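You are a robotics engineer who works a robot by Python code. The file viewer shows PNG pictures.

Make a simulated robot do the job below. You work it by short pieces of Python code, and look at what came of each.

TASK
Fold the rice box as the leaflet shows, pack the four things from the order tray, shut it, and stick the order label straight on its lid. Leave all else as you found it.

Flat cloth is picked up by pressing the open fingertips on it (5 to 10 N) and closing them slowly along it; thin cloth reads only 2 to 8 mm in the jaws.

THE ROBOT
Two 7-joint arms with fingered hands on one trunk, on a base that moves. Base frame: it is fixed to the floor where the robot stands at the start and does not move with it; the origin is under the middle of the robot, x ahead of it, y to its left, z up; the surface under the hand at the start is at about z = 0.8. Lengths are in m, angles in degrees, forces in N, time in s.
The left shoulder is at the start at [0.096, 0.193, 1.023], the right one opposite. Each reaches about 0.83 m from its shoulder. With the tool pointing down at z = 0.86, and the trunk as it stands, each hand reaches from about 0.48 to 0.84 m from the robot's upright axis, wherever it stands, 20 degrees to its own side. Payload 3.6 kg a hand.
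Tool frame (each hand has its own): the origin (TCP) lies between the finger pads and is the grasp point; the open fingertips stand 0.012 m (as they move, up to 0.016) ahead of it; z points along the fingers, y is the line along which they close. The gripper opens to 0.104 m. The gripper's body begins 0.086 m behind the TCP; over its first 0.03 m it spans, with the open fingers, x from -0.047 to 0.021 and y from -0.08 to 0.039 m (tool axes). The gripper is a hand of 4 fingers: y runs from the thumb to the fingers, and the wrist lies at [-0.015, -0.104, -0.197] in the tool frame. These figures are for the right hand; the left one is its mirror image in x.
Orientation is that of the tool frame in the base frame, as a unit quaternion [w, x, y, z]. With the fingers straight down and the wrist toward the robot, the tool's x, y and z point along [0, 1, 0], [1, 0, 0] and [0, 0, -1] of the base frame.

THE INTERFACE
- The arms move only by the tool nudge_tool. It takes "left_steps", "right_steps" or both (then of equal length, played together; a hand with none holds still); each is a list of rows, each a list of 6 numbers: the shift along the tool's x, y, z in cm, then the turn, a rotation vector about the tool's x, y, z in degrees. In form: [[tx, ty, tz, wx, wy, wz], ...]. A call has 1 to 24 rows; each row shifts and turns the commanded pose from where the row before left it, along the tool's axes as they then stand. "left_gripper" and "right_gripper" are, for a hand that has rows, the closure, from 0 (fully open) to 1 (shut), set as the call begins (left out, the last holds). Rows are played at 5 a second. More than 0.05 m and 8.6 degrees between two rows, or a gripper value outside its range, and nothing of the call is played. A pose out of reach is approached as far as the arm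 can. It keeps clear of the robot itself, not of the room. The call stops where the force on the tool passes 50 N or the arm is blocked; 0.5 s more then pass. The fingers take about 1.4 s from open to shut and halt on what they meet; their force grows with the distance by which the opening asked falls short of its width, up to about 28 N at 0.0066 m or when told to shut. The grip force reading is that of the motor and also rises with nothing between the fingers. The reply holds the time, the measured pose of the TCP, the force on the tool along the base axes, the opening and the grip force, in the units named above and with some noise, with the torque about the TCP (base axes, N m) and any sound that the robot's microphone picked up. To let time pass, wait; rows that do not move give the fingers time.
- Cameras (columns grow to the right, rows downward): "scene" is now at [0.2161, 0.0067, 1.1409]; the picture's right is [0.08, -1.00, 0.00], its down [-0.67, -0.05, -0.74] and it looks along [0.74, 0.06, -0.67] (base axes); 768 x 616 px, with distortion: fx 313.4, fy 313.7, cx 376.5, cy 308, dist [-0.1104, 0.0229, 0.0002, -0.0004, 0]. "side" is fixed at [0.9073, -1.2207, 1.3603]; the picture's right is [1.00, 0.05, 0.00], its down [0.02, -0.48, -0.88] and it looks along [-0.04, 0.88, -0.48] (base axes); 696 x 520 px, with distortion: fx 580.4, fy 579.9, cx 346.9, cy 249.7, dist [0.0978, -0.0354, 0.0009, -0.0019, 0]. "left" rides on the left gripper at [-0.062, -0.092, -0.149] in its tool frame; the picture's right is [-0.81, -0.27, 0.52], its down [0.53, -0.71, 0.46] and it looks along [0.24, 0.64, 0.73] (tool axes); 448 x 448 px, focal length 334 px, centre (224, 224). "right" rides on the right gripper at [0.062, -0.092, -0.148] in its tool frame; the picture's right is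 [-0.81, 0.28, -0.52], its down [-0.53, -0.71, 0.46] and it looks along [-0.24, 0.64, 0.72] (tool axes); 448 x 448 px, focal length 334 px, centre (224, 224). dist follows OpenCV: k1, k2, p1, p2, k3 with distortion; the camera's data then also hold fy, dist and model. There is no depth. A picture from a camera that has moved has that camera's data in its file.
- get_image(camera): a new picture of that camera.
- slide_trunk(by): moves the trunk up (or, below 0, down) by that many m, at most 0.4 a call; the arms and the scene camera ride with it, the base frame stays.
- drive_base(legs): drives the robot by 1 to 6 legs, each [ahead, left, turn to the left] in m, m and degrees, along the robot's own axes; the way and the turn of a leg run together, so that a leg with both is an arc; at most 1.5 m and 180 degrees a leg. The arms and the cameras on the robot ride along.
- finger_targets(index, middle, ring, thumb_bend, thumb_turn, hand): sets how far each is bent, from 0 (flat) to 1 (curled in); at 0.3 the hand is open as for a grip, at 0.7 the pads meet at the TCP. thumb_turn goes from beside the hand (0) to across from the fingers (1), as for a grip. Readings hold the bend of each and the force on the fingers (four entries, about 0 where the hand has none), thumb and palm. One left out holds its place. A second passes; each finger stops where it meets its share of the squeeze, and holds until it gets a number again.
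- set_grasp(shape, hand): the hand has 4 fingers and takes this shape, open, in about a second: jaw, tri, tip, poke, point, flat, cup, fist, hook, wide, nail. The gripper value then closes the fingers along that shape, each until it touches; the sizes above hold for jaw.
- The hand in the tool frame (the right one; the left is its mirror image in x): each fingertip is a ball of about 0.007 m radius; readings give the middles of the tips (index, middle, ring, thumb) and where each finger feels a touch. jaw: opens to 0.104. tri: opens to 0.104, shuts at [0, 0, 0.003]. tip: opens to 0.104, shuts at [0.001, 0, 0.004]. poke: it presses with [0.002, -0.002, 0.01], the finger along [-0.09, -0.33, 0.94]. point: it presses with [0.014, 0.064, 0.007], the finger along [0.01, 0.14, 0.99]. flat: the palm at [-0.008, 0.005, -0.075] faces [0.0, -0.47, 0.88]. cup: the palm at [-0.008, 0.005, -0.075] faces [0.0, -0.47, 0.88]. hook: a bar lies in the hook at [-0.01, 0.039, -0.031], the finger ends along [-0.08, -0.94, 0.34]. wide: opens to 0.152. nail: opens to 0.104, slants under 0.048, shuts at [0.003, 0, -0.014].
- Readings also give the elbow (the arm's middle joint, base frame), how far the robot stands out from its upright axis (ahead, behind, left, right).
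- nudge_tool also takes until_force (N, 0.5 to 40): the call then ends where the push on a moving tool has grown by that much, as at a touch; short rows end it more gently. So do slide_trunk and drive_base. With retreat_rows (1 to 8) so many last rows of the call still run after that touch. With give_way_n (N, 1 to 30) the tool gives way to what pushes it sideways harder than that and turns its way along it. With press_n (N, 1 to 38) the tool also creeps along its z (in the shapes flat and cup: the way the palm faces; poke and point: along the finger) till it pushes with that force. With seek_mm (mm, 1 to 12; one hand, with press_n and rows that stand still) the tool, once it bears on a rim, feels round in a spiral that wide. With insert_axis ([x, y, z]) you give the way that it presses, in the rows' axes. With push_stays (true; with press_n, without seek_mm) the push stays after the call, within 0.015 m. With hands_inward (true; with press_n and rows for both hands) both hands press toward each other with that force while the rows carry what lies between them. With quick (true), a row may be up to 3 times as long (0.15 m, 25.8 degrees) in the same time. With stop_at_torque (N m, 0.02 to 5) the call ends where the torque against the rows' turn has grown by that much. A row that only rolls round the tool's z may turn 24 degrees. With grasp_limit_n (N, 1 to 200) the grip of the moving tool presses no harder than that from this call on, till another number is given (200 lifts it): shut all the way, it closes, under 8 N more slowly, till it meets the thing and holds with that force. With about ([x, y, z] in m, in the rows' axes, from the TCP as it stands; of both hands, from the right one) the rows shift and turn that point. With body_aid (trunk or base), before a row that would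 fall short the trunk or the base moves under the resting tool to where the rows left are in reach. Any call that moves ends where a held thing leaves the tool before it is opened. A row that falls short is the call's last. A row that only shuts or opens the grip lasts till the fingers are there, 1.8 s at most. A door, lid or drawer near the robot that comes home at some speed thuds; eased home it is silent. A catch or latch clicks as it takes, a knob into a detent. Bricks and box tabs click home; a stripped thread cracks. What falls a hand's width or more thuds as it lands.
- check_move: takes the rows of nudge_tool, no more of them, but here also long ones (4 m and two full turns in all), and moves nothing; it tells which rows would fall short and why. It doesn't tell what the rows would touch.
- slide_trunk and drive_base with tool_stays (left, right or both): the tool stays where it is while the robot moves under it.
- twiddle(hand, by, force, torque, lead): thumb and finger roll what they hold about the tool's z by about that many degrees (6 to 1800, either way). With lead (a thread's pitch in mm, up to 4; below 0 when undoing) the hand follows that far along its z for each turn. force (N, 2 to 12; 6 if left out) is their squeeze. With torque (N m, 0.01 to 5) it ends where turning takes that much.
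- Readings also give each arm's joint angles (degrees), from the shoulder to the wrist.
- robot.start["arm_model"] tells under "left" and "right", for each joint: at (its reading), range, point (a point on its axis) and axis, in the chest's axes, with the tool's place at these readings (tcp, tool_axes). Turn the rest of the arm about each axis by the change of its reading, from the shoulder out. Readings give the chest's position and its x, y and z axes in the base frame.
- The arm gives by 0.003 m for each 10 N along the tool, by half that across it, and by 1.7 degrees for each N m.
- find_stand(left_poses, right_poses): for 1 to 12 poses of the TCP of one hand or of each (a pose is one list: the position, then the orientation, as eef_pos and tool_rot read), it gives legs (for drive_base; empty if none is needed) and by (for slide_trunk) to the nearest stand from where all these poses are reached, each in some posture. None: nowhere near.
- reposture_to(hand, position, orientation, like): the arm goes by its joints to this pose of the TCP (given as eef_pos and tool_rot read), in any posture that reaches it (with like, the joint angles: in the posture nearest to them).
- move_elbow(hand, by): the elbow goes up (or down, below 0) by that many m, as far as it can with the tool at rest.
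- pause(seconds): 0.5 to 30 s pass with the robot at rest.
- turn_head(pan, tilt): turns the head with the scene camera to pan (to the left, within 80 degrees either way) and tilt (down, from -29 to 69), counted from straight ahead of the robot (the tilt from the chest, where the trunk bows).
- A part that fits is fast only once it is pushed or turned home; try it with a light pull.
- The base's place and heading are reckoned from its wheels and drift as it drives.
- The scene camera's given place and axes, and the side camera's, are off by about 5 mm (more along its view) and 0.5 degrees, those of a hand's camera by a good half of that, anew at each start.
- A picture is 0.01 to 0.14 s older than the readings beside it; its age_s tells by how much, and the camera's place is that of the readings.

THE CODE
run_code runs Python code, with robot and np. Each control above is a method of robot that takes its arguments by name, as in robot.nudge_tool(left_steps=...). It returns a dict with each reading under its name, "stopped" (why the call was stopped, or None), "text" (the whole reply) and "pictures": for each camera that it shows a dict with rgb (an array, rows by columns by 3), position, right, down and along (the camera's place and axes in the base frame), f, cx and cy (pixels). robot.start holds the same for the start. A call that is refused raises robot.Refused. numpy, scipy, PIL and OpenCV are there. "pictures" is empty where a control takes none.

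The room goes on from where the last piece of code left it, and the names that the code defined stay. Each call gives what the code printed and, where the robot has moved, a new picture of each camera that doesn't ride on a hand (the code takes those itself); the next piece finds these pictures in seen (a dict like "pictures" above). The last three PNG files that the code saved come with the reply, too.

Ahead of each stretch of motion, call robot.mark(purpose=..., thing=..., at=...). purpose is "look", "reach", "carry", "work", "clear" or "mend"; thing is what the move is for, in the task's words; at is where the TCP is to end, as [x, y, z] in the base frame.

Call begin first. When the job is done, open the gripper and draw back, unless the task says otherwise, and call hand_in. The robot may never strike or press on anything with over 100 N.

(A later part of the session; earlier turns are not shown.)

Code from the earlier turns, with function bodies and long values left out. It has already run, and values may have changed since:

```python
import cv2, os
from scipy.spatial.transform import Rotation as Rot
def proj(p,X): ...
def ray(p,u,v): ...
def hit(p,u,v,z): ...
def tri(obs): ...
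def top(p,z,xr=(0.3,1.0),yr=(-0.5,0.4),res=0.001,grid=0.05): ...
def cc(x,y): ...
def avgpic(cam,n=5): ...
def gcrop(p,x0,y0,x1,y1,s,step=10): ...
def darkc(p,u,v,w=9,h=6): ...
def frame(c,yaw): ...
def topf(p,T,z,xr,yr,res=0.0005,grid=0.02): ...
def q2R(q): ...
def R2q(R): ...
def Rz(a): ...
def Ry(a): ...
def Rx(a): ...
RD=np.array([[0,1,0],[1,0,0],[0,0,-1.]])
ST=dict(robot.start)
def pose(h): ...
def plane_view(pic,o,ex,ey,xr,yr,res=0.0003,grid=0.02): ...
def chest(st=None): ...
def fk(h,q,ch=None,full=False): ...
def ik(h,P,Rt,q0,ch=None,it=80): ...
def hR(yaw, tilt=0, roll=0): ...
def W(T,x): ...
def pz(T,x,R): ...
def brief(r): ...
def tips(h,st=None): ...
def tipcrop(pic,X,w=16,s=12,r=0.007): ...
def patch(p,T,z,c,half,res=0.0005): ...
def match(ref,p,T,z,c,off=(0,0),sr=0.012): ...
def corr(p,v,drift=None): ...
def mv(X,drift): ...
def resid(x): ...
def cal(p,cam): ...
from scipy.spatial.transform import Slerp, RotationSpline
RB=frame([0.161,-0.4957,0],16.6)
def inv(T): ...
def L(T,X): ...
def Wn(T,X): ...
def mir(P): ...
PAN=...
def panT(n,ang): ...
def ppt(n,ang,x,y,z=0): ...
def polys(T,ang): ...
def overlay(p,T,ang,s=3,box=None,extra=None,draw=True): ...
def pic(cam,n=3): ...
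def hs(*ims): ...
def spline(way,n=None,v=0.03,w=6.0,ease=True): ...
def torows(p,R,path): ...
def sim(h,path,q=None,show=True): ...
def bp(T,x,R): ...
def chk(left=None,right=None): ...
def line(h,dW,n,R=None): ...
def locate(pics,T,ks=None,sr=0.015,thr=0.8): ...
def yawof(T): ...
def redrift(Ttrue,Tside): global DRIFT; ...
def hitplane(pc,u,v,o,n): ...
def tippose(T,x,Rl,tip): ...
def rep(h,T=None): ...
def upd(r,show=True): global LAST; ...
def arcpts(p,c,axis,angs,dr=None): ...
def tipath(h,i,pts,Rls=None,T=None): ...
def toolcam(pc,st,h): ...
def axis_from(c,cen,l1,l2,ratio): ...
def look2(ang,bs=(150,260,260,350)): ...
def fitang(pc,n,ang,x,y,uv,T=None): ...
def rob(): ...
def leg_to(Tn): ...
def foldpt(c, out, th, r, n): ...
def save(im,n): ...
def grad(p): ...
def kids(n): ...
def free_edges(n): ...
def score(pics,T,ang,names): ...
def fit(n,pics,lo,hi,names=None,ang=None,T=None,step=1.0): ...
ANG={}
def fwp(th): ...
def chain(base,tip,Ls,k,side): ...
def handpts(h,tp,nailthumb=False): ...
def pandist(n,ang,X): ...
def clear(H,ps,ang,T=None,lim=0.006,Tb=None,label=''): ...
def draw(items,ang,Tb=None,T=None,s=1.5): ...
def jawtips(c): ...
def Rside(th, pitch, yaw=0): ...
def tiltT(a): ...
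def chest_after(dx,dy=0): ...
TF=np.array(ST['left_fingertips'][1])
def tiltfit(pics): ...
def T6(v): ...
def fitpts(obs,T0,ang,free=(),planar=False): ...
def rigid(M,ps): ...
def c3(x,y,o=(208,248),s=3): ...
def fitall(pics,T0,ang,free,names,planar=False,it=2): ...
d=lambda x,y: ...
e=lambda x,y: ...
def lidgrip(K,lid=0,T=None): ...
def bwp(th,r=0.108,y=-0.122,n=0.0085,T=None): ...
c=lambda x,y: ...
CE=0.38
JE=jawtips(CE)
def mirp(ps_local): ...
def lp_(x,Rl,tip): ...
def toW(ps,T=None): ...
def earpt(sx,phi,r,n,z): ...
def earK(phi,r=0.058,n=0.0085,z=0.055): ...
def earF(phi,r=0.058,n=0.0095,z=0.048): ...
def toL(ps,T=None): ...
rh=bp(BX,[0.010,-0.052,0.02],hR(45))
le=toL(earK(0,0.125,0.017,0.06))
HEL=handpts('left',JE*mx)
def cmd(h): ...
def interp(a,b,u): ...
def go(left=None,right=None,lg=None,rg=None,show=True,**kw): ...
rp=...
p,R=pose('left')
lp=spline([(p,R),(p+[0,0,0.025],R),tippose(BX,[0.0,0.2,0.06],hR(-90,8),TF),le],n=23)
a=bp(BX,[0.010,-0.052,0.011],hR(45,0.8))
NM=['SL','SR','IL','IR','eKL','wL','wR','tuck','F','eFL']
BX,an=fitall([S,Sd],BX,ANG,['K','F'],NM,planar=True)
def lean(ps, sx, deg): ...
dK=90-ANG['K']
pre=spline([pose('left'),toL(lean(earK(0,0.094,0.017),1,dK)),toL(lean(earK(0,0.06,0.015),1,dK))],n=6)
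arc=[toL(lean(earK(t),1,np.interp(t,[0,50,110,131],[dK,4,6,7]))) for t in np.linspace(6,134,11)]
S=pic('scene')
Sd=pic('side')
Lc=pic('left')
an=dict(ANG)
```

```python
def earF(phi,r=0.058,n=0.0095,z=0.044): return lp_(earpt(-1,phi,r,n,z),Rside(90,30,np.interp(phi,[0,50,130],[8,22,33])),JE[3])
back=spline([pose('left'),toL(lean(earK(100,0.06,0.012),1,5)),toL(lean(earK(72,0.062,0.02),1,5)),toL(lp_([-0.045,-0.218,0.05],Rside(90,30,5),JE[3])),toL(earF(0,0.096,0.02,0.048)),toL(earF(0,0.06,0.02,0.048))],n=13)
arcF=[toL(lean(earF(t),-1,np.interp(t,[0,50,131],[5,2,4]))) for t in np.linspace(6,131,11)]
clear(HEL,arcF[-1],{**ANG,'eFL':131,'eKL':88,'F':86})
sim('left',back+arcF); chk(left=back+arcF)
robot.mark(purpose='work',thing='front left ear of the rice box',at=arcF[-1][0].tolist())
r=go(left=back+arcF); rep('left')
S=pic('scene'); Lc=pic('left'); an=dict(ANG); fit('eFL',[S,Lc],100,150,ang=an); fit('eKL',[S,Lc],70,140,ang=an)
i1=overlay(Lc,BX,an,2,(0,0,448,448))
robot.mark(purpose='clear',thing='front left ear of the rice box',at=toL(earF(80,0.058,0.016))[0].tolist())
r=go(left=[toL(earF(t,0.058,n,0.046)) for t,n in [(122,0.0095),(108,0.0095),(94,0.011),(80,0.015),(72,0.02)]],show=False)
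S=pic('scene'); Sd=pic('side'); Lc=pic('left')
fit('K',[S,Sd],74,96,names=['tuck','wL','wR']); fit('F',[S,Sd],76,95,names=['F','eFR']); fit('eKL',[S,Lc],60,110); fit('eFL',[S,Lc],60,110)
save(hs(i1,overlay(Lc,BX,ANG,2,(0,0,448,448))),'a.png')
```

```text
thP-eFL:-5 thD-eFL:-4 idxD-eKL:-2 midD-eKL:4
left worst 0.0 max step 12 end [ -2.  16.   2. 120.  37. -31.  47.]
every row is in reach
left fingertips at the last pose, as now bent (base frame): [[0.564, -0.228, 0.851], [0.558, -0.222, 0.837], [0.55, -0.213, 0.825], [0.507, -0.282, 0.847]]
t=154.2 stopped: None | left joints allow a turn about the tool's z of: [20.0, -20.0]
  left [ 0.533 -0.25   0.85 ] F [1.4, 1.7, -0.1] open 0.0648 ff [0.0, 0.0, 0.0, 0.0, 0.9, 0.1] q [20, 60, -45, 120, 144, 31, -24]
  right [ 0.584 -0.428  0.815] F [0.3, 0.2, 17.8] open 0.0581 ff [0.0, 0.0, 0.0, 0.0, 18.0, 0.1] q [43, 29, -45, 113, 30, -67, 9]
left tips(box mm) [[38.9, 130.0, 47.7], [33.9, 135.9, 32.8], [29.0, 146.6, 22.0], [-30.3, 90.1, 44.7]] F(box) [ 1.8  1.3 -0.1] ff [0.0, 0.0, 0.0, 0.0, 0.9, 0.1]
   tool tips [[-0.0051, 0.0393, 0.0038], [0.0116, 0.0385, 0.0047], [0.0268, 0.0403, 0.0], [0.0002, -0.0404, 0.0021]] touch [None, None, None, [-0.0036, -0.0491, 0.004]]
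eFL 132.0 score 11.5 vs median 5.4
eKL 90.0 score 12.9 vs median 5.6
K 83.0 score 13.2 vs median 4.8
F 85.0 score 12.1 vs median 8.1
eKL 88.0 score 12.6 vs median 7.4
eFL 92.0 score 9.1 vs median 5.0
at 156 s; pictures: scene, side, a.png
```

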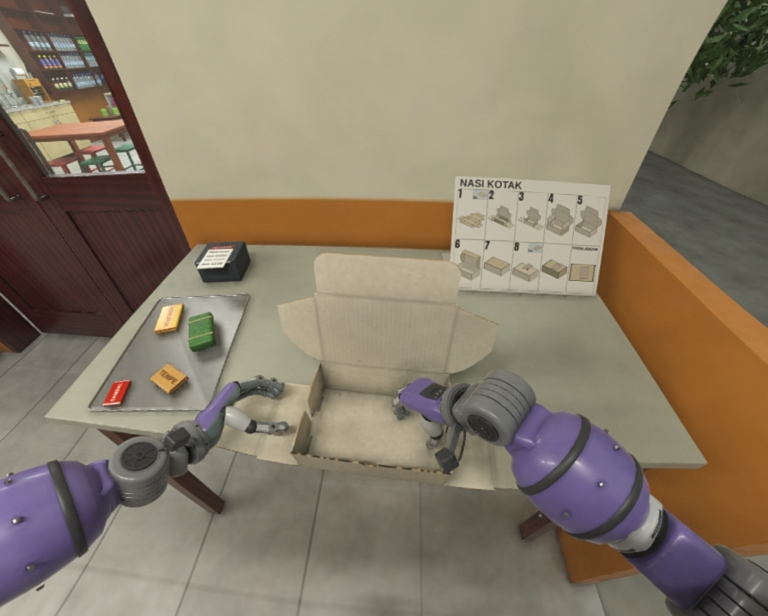

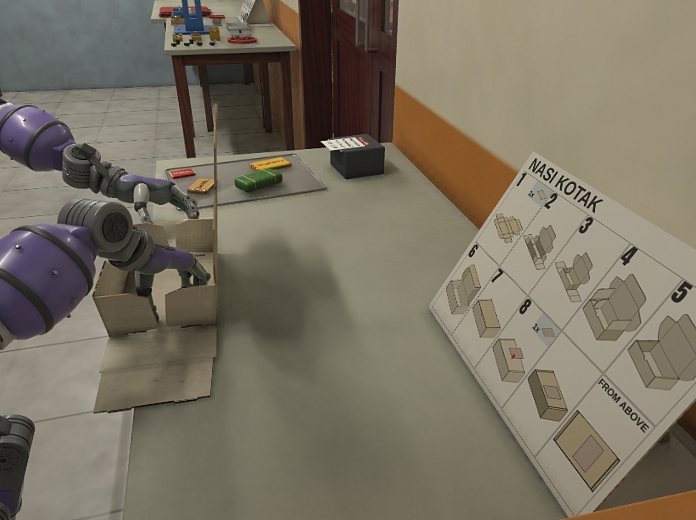

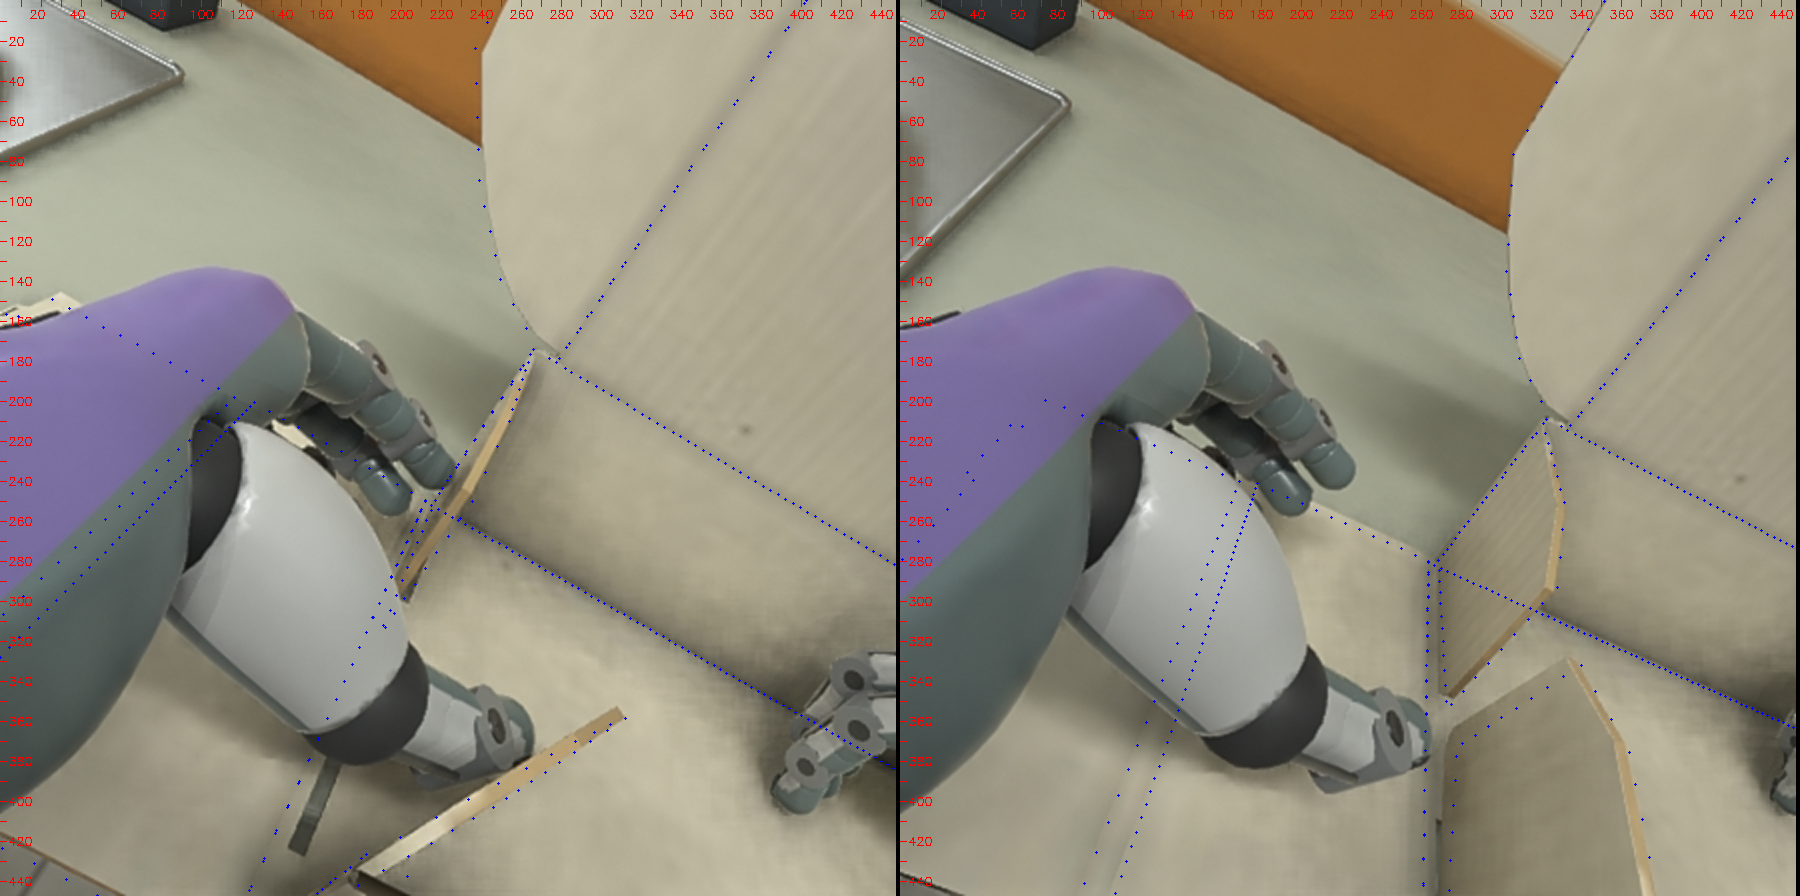

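```python
def xedge(y,T=None):
    T=BX if T is None else T
    a=L(RB,W(T,[0,y,0]))[0]; return (0.3745-a)/np.cos(np.radians(yawof(T)-16.6))
print('table edge x at y=260,0,-260',[round(xedge(y)*1000) for y in (0.26,0,-0.26)])
def ipt(S_,tp,x,yflat=262,n=9.5):
    return ppt('IR',{'SR':S_,'TR':tp/2,'IR':tp/2},x,-yflat,-n)+[0,0,-0.0015]
def sidep(u,x0=-66):
    # u: 0..90 raises the wall, 90..190 folds the top
    S_=min(u,90); tp=max(u-90,0)
    x=np.interp(u,[0,12,60,190],[x0,x0,-25,-20]); yaw=np.interp(u,[0,15,70,190],[40,42,78,85]); tilt=np.interp(u,[0,20,90,190],[58,56,42,25])
    return lp_(ipt(S_,tp,x),hR(yaw,tilt),JE[3]),{'SL':S_,'TL':tp/2,'IL':tp/2}
XE=xedge(0.26)
for u in [0,10,25,45,70,90,115,140,165,185]:
    ps,a=sidep(u); clear(HEL,toL(ps),{**ANG,**a},label=str(u),lim=0.004)
u0=lp_([-0.066,-0.262,-0.02],hR(40,58),JE[3]); u1=lp_([-0.10,-0.285,-0.016],hR(40,58),JE[3]); u2=lp_([-0.095,-0.27,0.035],hR(45,52),JE[3])
pre=spline([pose('left'),toL(lp_([-0.04,-0.19,0.055],Rside(105,35,25),JE[3])),toL(u2),toL(u1)],v=0.03,w=6.5)+spline([toL(u1),toL(u0)],n=3)
print(len(pre))
for ps in pre[::2]+pre[-3:]: clear(HEL,ps,ANG,lim=0.004)
path=[toL(sidep(u)[0]) for u in np.r_[np.arange(4,90,8),np.arange(92,186,13)]]
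sim('left',pre+path); chk(left=pre)
HR=handpts('right',ST['right_fingertips'])
def handgap(Ha,pa,Hb,pb):
    A=Ha[1]@pa[1].T+pa[0]; Bq=Hb[1]@pb[1].T+pb[0]; d=np.linalg.norm(A[:,None]-Bq[None],axis=2)-Ha[2][:,None]-Hb[2][None]
    i,j=np.unravel_index(d.argmin(),d.shape); return Ha[0][i],Hb[0][j],round(d.min()*1000)
print([handgap(HEL,ps,HR,pose('right')) for ps in path[-3:]])
```

```text
table edge x at y=260,0,-260 [-58, -43, -27]
0 thD-IL:-4 thP-IL:-3 thD-table:-0
10 thD-IL:-3 thP-IL:-2
25 thP-IL:-5 thD-IL:-1
45 thD-IL:-0 thP-IL:4
70 thD-IL:-1
90 thD-IL:-2
115 thD-IL:-2
140 thD-IL:-3
165 thD-IL:-3
185 thD-IL:-3
20
 
 
 
 
 
 
 
 
 
 
 
 
 thD-table:-0 thP-IL:3
left worst 0.0 max step 9 end [ 38.  35. -19. 108.  93. -73. -60.]
every row is in reach
left fingertips at the last pose, as now bent (base frame): [[0.468, -0.146, 0.85], [0.476, -0.13, 0.85], [0.48, -0.115, 0.853], [0.432, -0.121, 0.784]]
[(np.str_('midD'), np.str_('palm'), 62), (np.str_('midD'), np.str_('palm'), 47), (np.str_('midD'), np.str_('palm'), 35)]
at 156 s; pictures: scene, side
```

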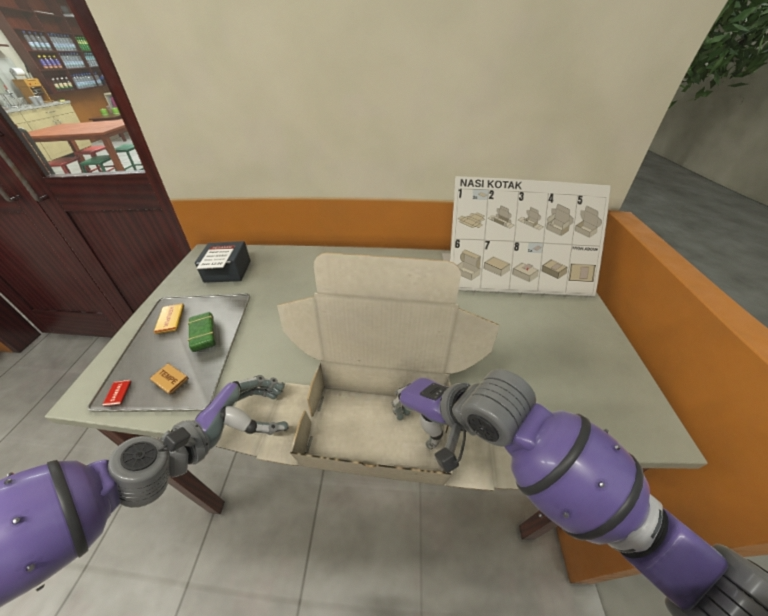

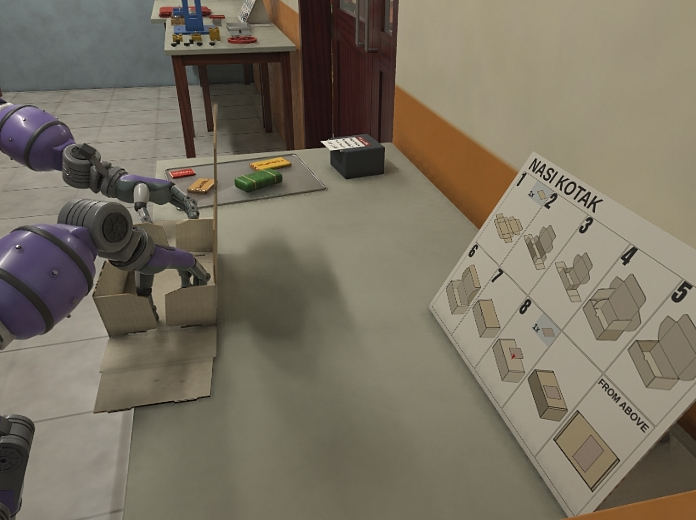

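```python
def sidep(u,x0=-69,y0=250):
    S_=min(u,90); tp=max(u-90,0)
    x=np.interp(u,[0,8,20,60,190],[x0,x0+1,x0+12,-25,-20]); yaw=np.interp(u,[0,15,70,190],[35,38,78,85]); tilt=np.interp(u,[0,20,90,190],[62,58,42,25])
    return lp_(ipt(S_,tp,x,np.interp(u,[0,50],[y0,262])),hR(yaw,tilt),JE[3]),{'SL':S_,'TL':tp/2,'IL':tp/2}
u0=lp_([-0.070,-0.25,-0.019],hR(35,62),JE[3]); u1=lp_([-0.10,-0.27,-0.016],hR(35,62),JE[3]); u2=lp_([-0.098,-0.262,0.035],hR(42,54),JE[3])
pre=spline([pose('left'),toL(lp_([-0.04,-0.19,0.055],Rside(105,35,25),JE[3])),toL(u2),toL(u1)],v=0.03,w=7)+spline([toL(u1),toL(u0)],n=3)
robot.mark(purpose='reach',thing='left side wall of the rice box',at=pre[-1][0].tolist())
r=go(left=pre); rep('left')
path=[toL(sidep(u)[0]) for u in [2,6,11,17,24,32,40,48,56,64,72,80,86,90]]
robot.mark(purpose='work',thing='left side wall of the rice box',at=path[-1][0].tolist())
r=go(left=path); rep('left'); rep('right')
S=pic('scene'); Sd=pic('side'); Lc=pic('left')
an={**ANG,'SL':85,'TL':5,'IL':5}
save(hs(overlay(S,BX,an,3),overlay(Lc,BX,an,2,(0,0,448,448))),'a.png')
```

```text
t=159.8 stopped: None | left joints allow a turn about the tool's z of: [100.0, -120.0]
  left [ 0.448 -0.14   0.822] F [0.1, -0.6, -0.3] open 0.0639 ff [0.1, 0.0, 0.0, 0.0, 0.0, 0.0] q [3, 16, 27, 83, 130, -71, -112]
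  right [ 0.584 -0.428  0.815] F [-0.4, -0.9, 18.6] open 0.0571 ff [0.0, 0.1, 0.1, 0.0, 17.6, 0.0] q [43, 29, -45, 113, 30, -67, 9]
left tips(box mm) [[-40.5, 223.7, 51.1], [-30.6, 237.1, 50.0], [-24.6, 251.5, 53.9], [-69.5, 250.6, -18.3]] F(box) [-0.  -0.6 -0.3] ff [0.1, 0.0, 0.0, 0.0, 0.0, 0.0]
   tool tips [[-0.0051, 0.0393, 0.0038], [0.0116, 0.0385, 0.0047], [0.0268, 0.0403, 0.0], [0.0002, -0.0404, 0.0021]] touch None
t=163.0 stopped: None | left joints allow a turn about the tool's z of: [140.0, -50.0]
  left [ 0.514 -0.263  0.969] F [-0.9, 1.5, -0.2] open 0.0623 ff [0.0, 0.0, 0.0, 0.0, 0.7, 0.1] q [29, 43, -4, 105, 118, -72, -71]
  right [ 0.585 -0.427  0.815] F [1.0, -0.2, 17.5] open 0.0572 ff [0.0, 0.0, 0.0, 0.1, 17.2, 0.1] q [43, 29, -45, 113, 30, -67, 9]
left tips(box mm) [[-18.1, 74.0, 188.6], [-1.7, 77.2, 187.4], [12.9, 81.8, 192.0], [-24.2, 132.3, 136.3]] F(box) [-0.5  1.7 -0.2] ff [0.0, 0.0, 0.0, 0.0, 0.7, 0.1]
   tool tips [[-0.0051, 0.0393, 0.0038], [0.0116, 0.0385, 0.0047], [0.0268, 0.0403, 0.0], [-0.0001, -0.0391, 0.0035]] touch [None, None, None, [-0.0006, -0.0345, 0.0078]]
right tips(box mm) [[33.1, -41.3, 7.8], [45.1, -53.2, 8.1], [57.0, -64.5, 10.1], [-13.8, -97.0, 8.0]] F(box) [ 0.9 -0.4 17.5] ff [0.0, 0.0, 0.0, 0.1, 17.2, 0.1]
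   tool tips [[0.0059, 0.0353, 0.0036], [-0.011, 0.0352, 0.0033], [-0.0274, 0.0355, 0.0013], [0.0005, -0.0373, 0.0029]] touch [None, None, None, [0.0028, -0.0405, 0.0111]]
at 163 s; pictures: scene, side, a.png
```

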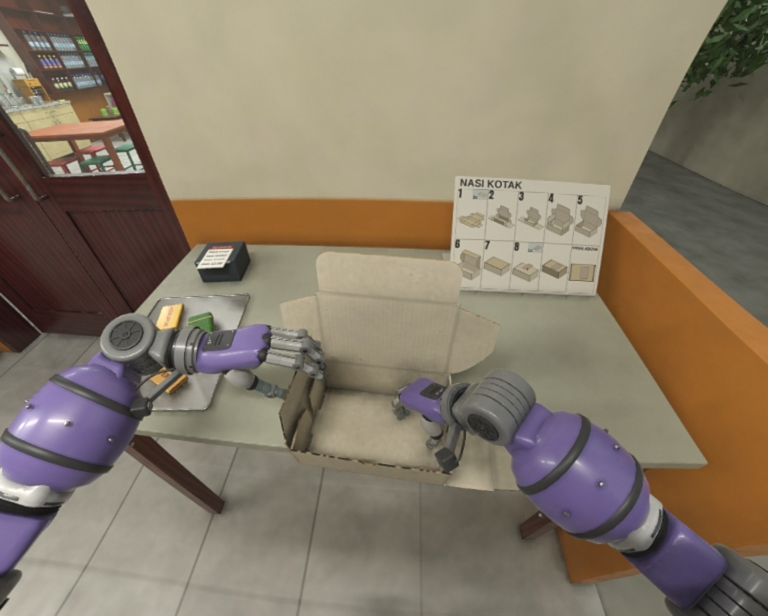

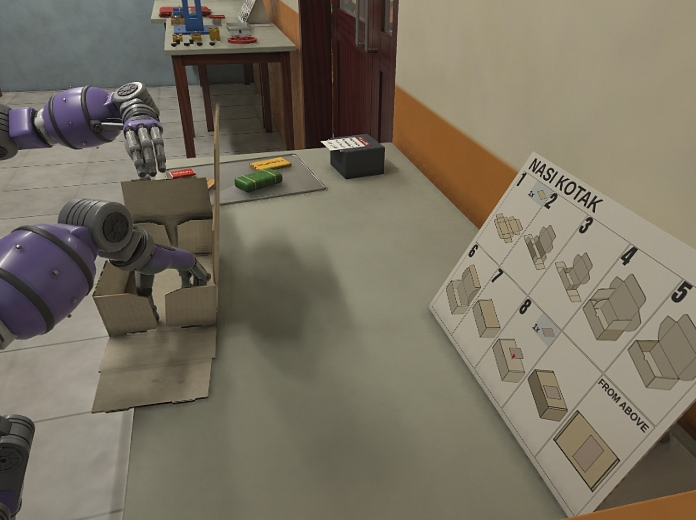

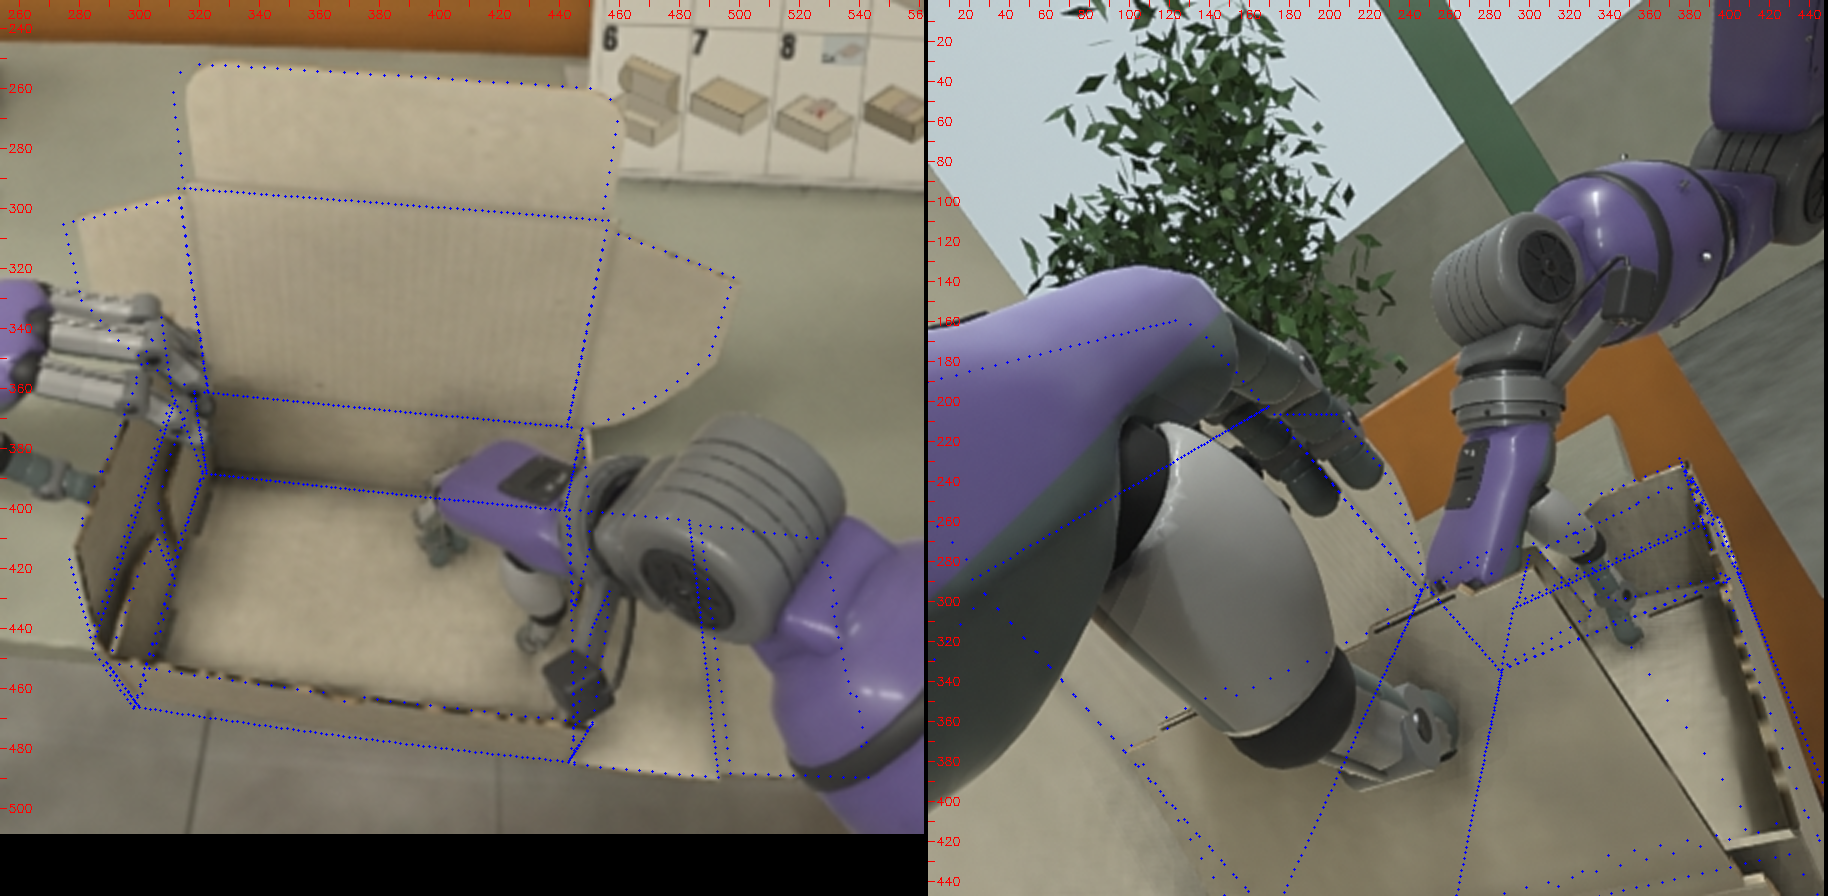

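```python
NM=['SR','IR','wL','wR','tuck','F']
BX,an=fitall([S,Sd],BX,ANG,['K','F'],NM,planar=True); ANG.update(an)
path=[toL(sidep(u)[0]) for u in [97,108,121,134,147,160,172,182,187]]
r=go(left=path); rep('left'); rep('right')
S=pic('scene'); Sd=pic('side'); Lc=pic('left')
BX,an=fitall([S,Sd],BX,ANG,['K','F'],NM,planar=True); ANG.update(an)
an={**ANG,'SL':90,'TL':48,'IL':48}
save(hs(overlay(S,BX,an,5,(250,330,420,490)),overlay(Lc,BX,an,2,(0,0,448,448))),'a.png')
save(hs(gcrop(S,260,340,400,480,6),gcrop(Sd,80,160,240,300,6)),'b.png')
```

```text
score 13.2 {'K': 83.3, 'F': 87.6} moved [-0.1 -4.   0. ] -0.49
t=165.3 stopped: None | left joints allow a turn about the tool's z of: [150.0, -130.0]
  left [ 0.532 -0.343  0.908] F [0.4, 0.9, 0.8] open 0.0627 ff [0.0, 0.0, 0.1, 0.0, 2.1, 0.1] q [40, 38, -24, 108, 96, -69, -60]
  right [ 0.585 -0.428  0.815] F [0.3, -1.2, 17.5] open 0.0572 ff [0.0, 0.0, 0.0, 0.0, 17.7, 0.0] q [43, 29, -45, 113, 30, -67, 9]
left tips(box mm) [[-20.8, -9.6, 118.0], [-4.2, -7.7, 116.9], [10.9, -5.9, 122.0], [-20.9, 60.6, 85.9]] F(box) [0.6 0.8 0.8] ff [0.0, 0.0, 0.1, 0.0, 2.1, 0.1]
   tool tips [[-0.0051, 0.0393, 0.0038], [0.0116, 0.0385, 0.0047], [0.0268, 0.0403, 0.0], [0.0011, -0.0376, 0.0025]] touch [None, None, None, [-0.0034, -0.0425, 0.0119]]
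right tips(box mm) [[33.6, -37.2, 7.9], [45.7, -49.0, 8.2], [57.8, -60.2, 10.2], [-12.8, -93.3, 8.0]] F(box) [ 0.  -1.2 17.5] ff [0.0, 0.0, 0.0, 0.0, 17.7, 0.0]
   tool tips [[0.0059, 0.0353, 0.0036], [-0.011, 0.0352, 0.0033], [-0.0274, 0.0355, 0.0013], [0.0005, -0.0373, 0.0029]] touch [None, None, None, [0.0036, -0.0402, 0.0116]]
score 12.9 {'K': 83.2, 'F': 88.3} moved [-0.  -0.4  0. ] 0.01
at 165 s; pictures: scene, side, a.png, b.png
```

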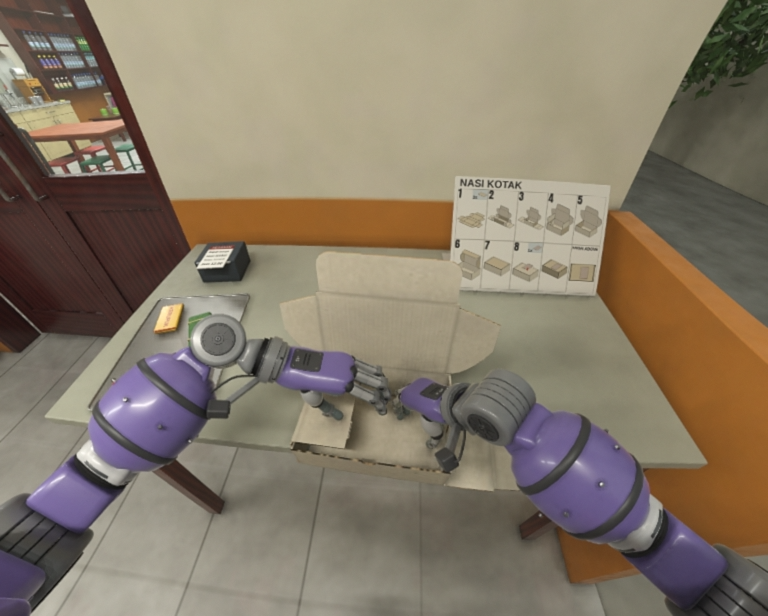

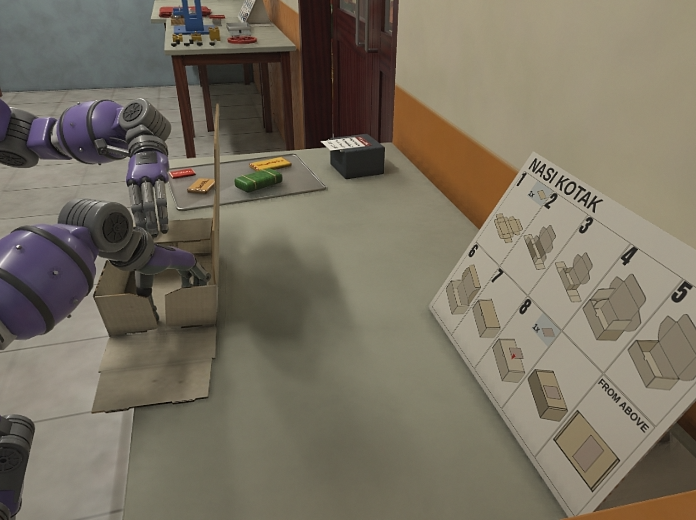

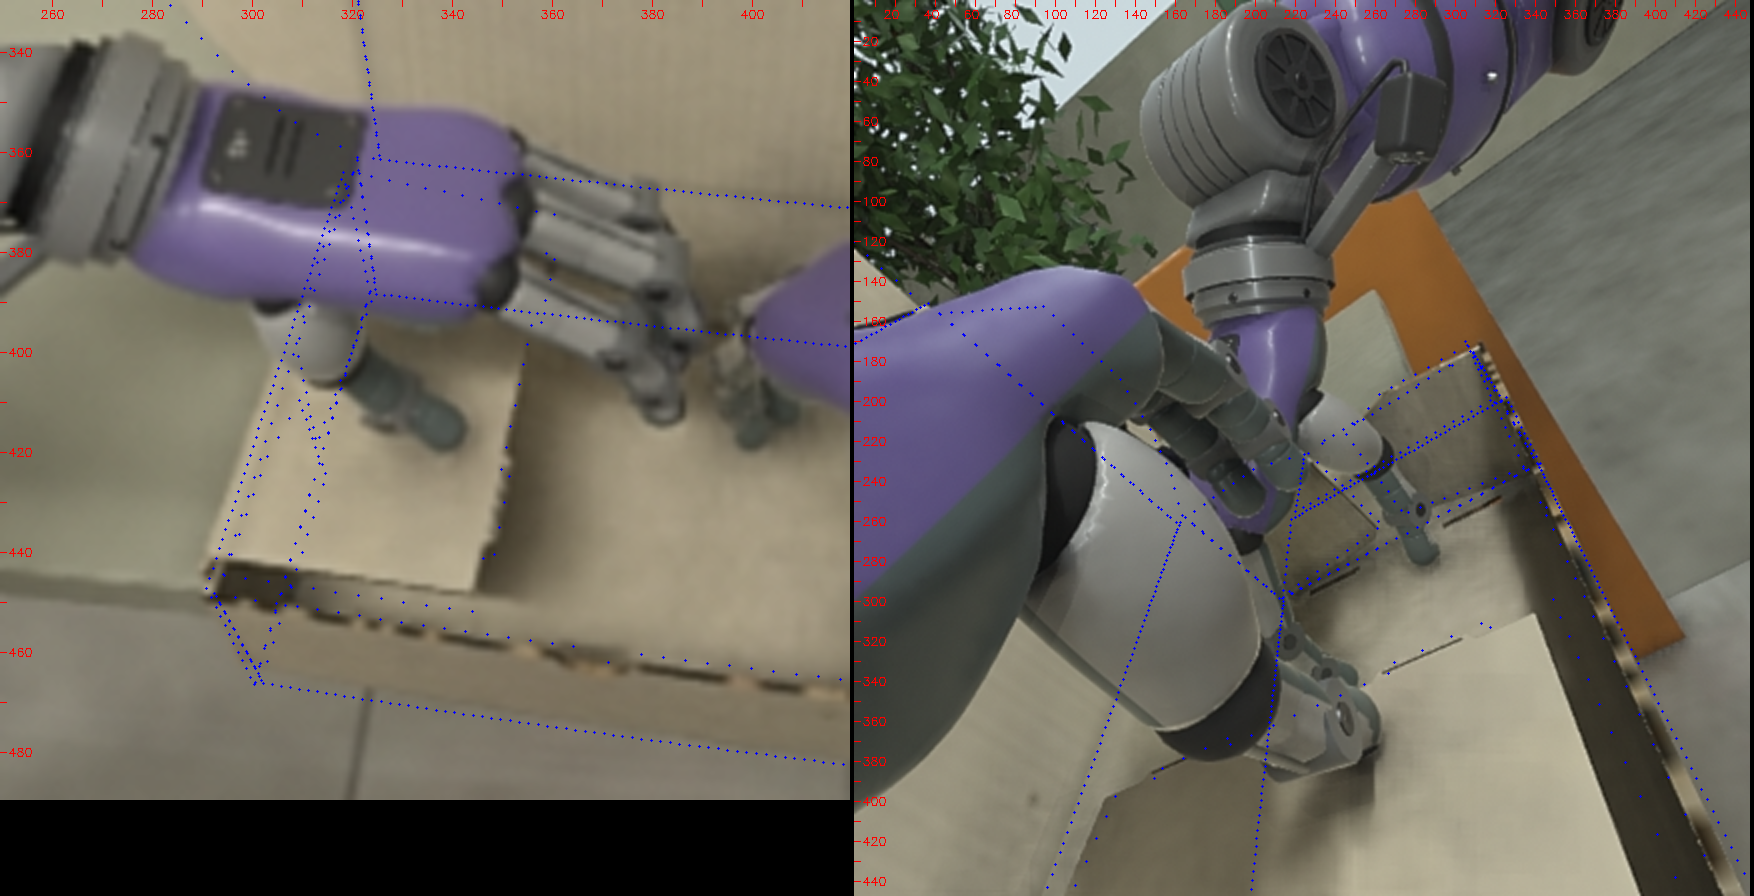

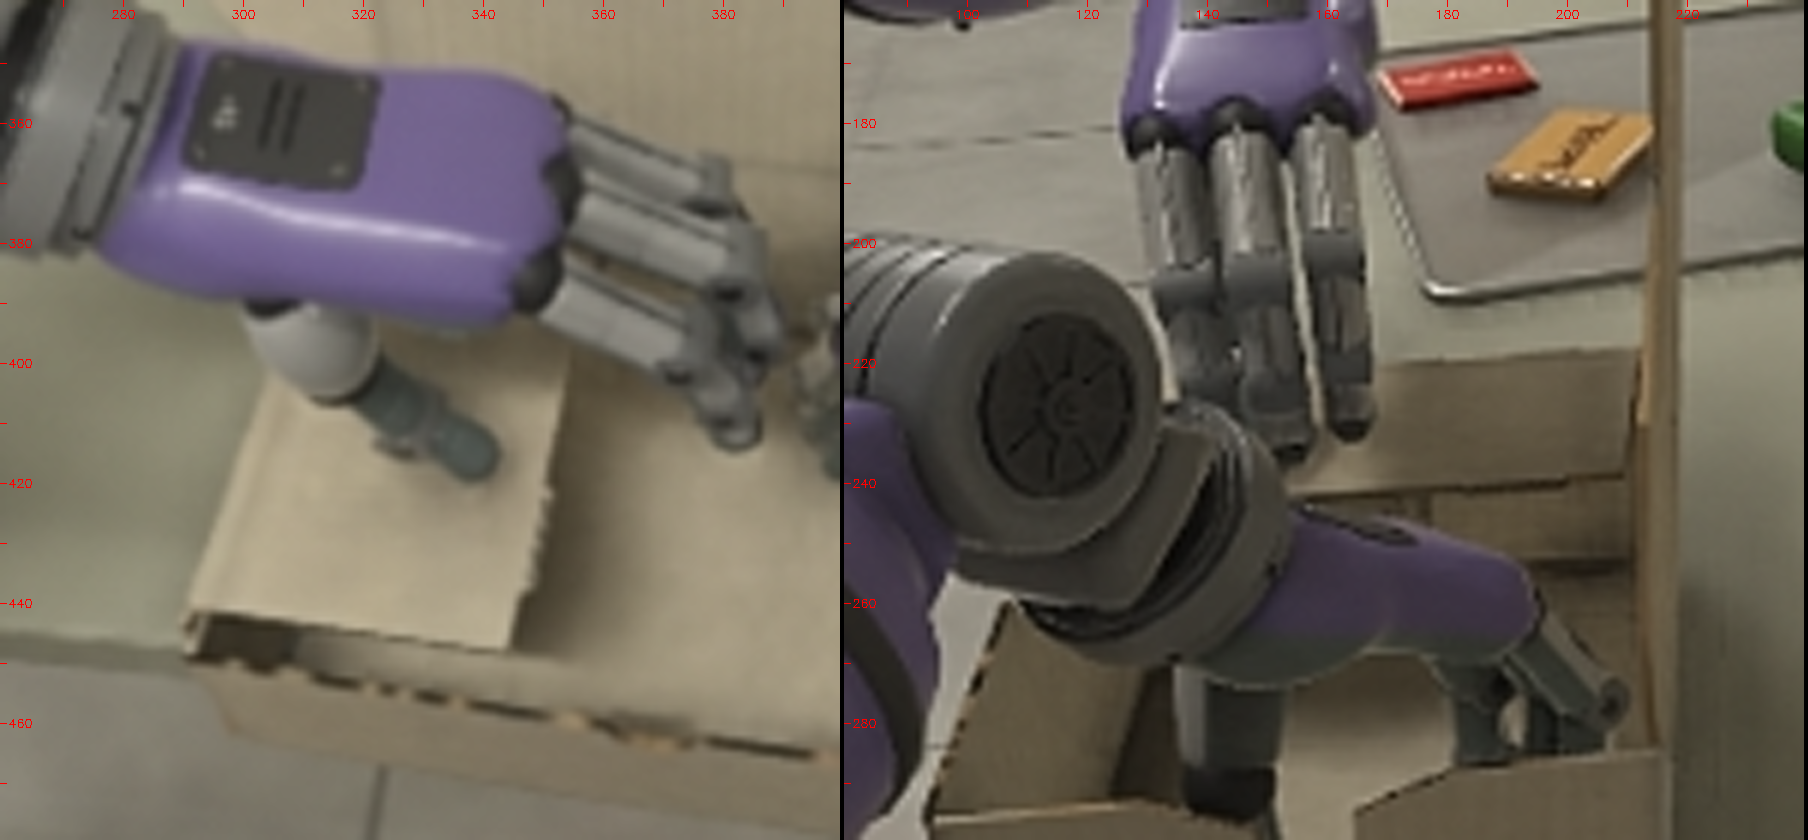

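```python
import inspect
print(PAN)
S=pic('scene'); D=pic('side'); Lp=pic('left'); Rp=pic('right')
save(hs(S['rgb'],D['rgb']),'a.png'); save(hs(cv2.resize(Lp['rgb'],None,fx=2,fy=2),cv2.resize(Rp['rgb'],None,fx=2,fy=2)),'b.png')
```

```text
{'base': (None, None, None, [(-79, -123), (79, -123), (79, 123), (-79, 123)]), 'F': ('base', (-79, 0), (0, 1), [(-79, -120), (-157, -120), (-157, -10), (-147, 0), (-157, 10), (-157, 120), (-79, 120)]), 'K': ('base', (79, 0), (0, -1), [(79, -120), (157, -120), (157, 120), (79, 120)]), 'lid': ('K', (157, 0), (0, -1), [(157, -111), (311, -111), (311, 111), (157, 111)]), 'tuck': ('lid', (311, 0), (0, -1), [(311, -108), (368, -107), (379, -102), (384, -92), (384, 92), (379, 102), (368, 107), (311, 108)]), 'eFL': ('F', (0, 120), (1, 0), [(-82, 120), (-82, 192), (-85, 195), (-140, 195), (-152, 168), (-155, 120)]), 'eKL': ('K', (0, 120), (1, 0), [(82, 120), (82, 192), (85, 195), (140, 195), (152, 168), (155, 120)]), 'SL': ('base', (0, 123), (1, 0), [(-80, 123), (-80, 201), (80, 201), (80, 123)]), 'TL': ('SL', (0, 201), (1, 0), [(-77, 201), (-77, 208), (77, 208), (77, 201)]), 'IL': ('TL', (0, 208), (1, 0), [(-77, 208), (-74, 284), (-57, 284), (-55, 287), (-29, 287), (-27, 284), (27, 284), (29, 287), (55, 287), (57, 284), (74, 284), (77, 208)]), 'wL': ('lid', (0, 111), (1, 0), [(159, 111), (162, 126), (172, 142), (195, 163), (225, 181), (281, 181), (305, 111)]), 'eFR': ('F', (0, -120), (-1, 0), [(-82, -120), (-82, -192), (-85, -195), (-140, -195), (-152, -168), (-155, -120)]), 'eKR': ('K', (0, -120), (-1, 0), [(82, -120), (82, -192), (85, -195), (140, -195), (152, -168), (155, -120)]), 'SR': ('base', (0, -123), (-1, 0), [(-80, -123), (-80, -201), (80, -201), (80, -123)]), 'TR': ('SR', (0, -201), (-1, 0), [(-77, -201), (-77, -208), (77, -208), (77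, -201)]), 'IR': ('TR', (0, -208), (-1, 0), [(-77, -208), (-74, -284), (-57, -284), (-55, -287), (-29, -287), (-27, -284), (27, -284), (29, -287), (55, -287), (57, -284), (74, -284), (77, -208)]), 'wR': ('lid', (0, -111), (-1, 0), [(159, -111), (162, -126), (172, -142), (195, -163), (225, -181), (281, -181), (305, -111)])}
at 165 s; pictures: a.png, b.png
```

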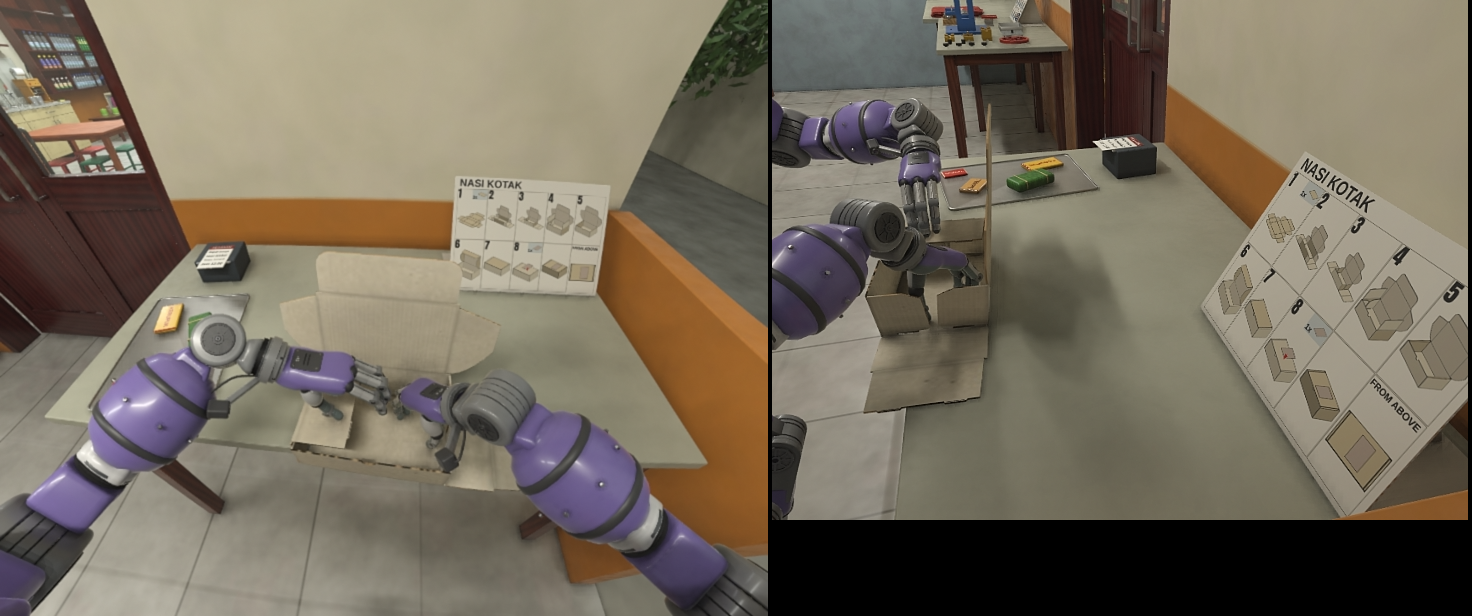

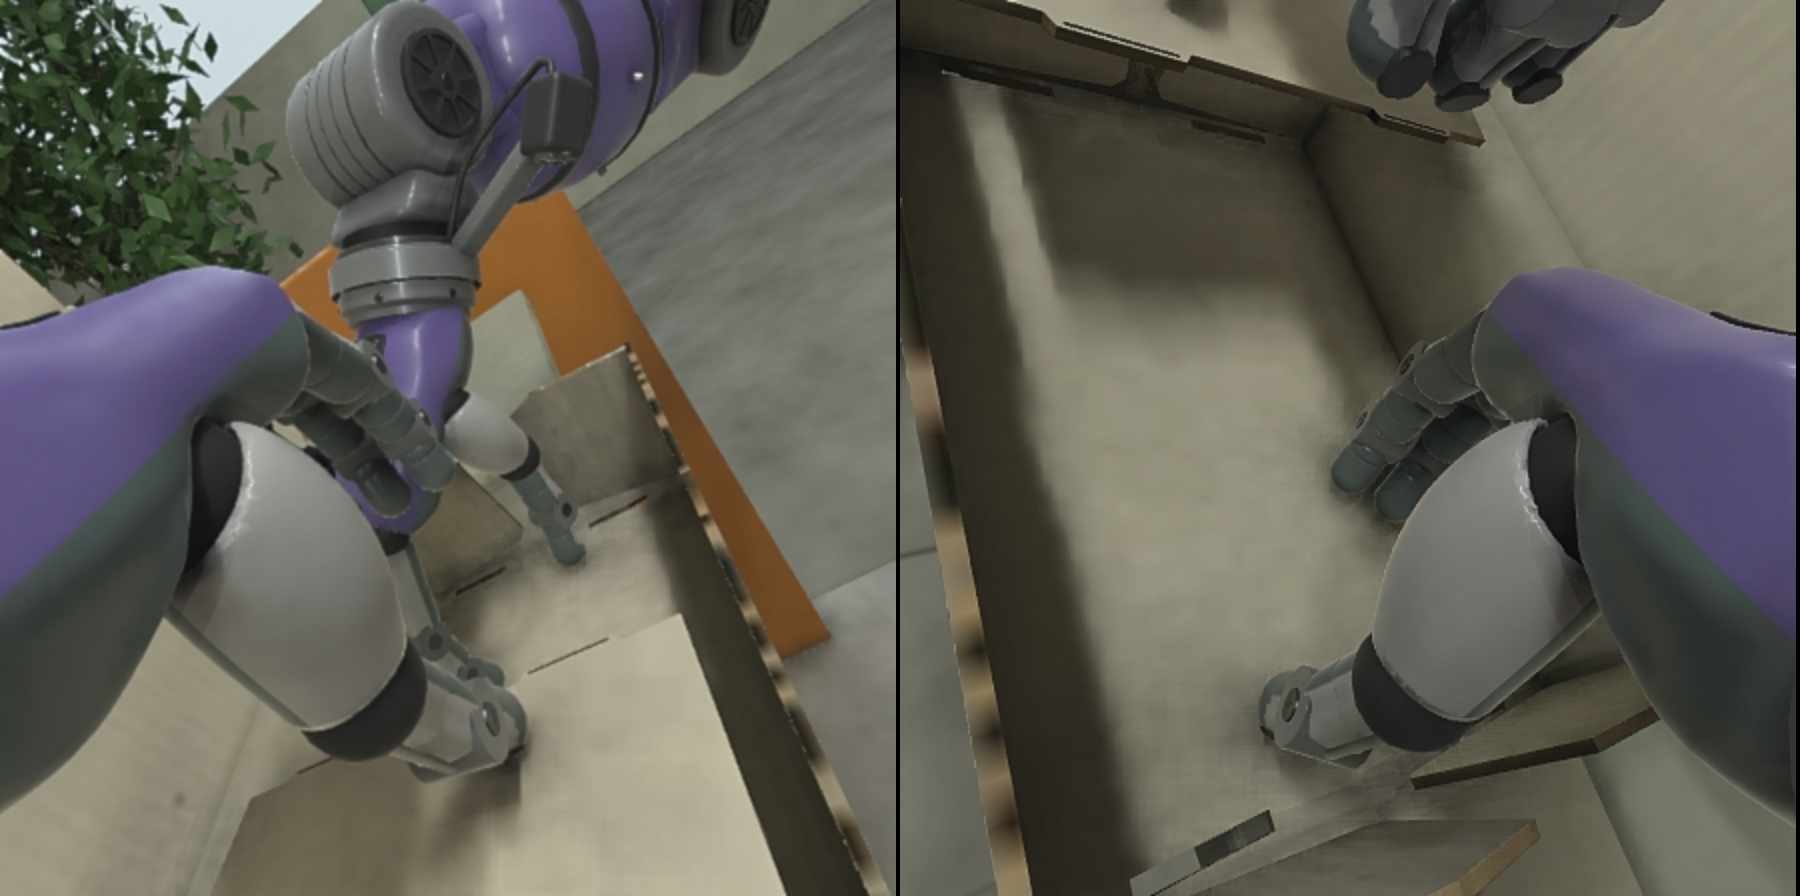

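```python
rep('left'); rep('right')
def fingp(x,y,z,tilt,c,yaw=88):
    # right-side local pose with the middle fingertip at (x,-y,z) mm
    return lp_(np.array([x,-y,z])/1000,hR(yaw,tilt),jawtips(c)[1])
def thumbp(x,y,z,tilt,c,yaw=88):
    return lp_(np.array([x,-y,z])/1000,hR(yaw,tilt),jawtips(c)[3])
def ltips(ps,c): return ((jawtips(c)@ps[1].T+ps[0])*1000).round(0).tolist()
for S_,tp in [(60,63),(75,80),(90,95),(90,120),(90,145),(90,165),(90,180)]:
    print(S_,tp,(ipt(S_,tp,0)*1000).round(1), 'end',(ppt('IR',{'SR':S_,'TR':tp/2,'IR':tp/2},0,-287,0)*1000).round(1))
A=dict(ANG); 
restL={**A,'SL':60,'TL':31.5,'IL':31.5}
wayA=[pose('left')]+[toL(p) for p in [thumbp(-18,100,108,25,0.38,86),thumbp(-12,150,130,25,0.38,88),fingp(2,125,163,25,0.38),fingp(2,152,140,25,0.38)]]
pA=spline(wayA,v=0.022)
print(len(pA)); q=sim('left',pA)
for ps in pA[3:]: clear(HEL,ps,restL,lim=0.008)
```

```text
left tips(box mm) [[-20.8, -9.1, 118.0], [-4.2, -7.3, 116.9], [10.9, -5.5, 122.0], [-20.9, 61.0, 85.9]] F(box) [0.6 0.8 0.8] ff [0.0, 0.0, 0.1, 0.0, 2.1, 0.1]
   tool tips [[-0.0051, 0.0393, 0.0038], [0.0116, 0.0385, 0.0047], [0.0268, 0.0403, 0.0], [0.0011, -0.0376, 0.0025]] touch [None, None, None, [-0.0034, -0.0425, 0.0119]]
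right tips(box mm) [[33.6, -36.8, 7.9], [45.7, -48.6, 8.2], [57.7, -59.8, 10.2], [-12.8, -92.9, 8.0]] F(box) [ 0.  -1.2 17.5] ff [0.0, 0.0, 0.0, 0.0, 17.7, 0.0]
   tool tips [[0.0059, 0.0353, 0.0036], [-0.011, 0.0352, 0.0033], [-0.0274, 0.0355, 0.0013], [0.0005, -0.0373, 0.0029]] touch [None, None, None, [0.0036, -0.0402, 0.0116]]
60 63 [   0.  -140.4  123.5] end [   0.  -118.8  140.8]
75 80 [  0.  -95.3 111.6] end [  0.  -68.6 115.1]
90 95 [  0.  -63.2  86. ] end [  0.  -39.1  75.8]
90 120 [  0.  -65.4  61.2] end [  0.  -48.5  42. ]
90 145 [  0.  -77.6  39.8] end [  0.  -71.   15.4]
90 165 [  0.  -92.9  27.7] end [  0.  -95.6   2.6]
90 180 [   0.  -106.5   22.5] end [   0. -116.   -1.]
10
left worst 0.0 max step 3 end [ 43.  52. -16.  91. 115. -85. -79.]
 thD-IL:-7 thP-IL:-1
 thD-IL:3
 
 
 
 
 
(h, tp, nailthumb=False)
at 165 s; pictures: none, as the robot has not moved
```

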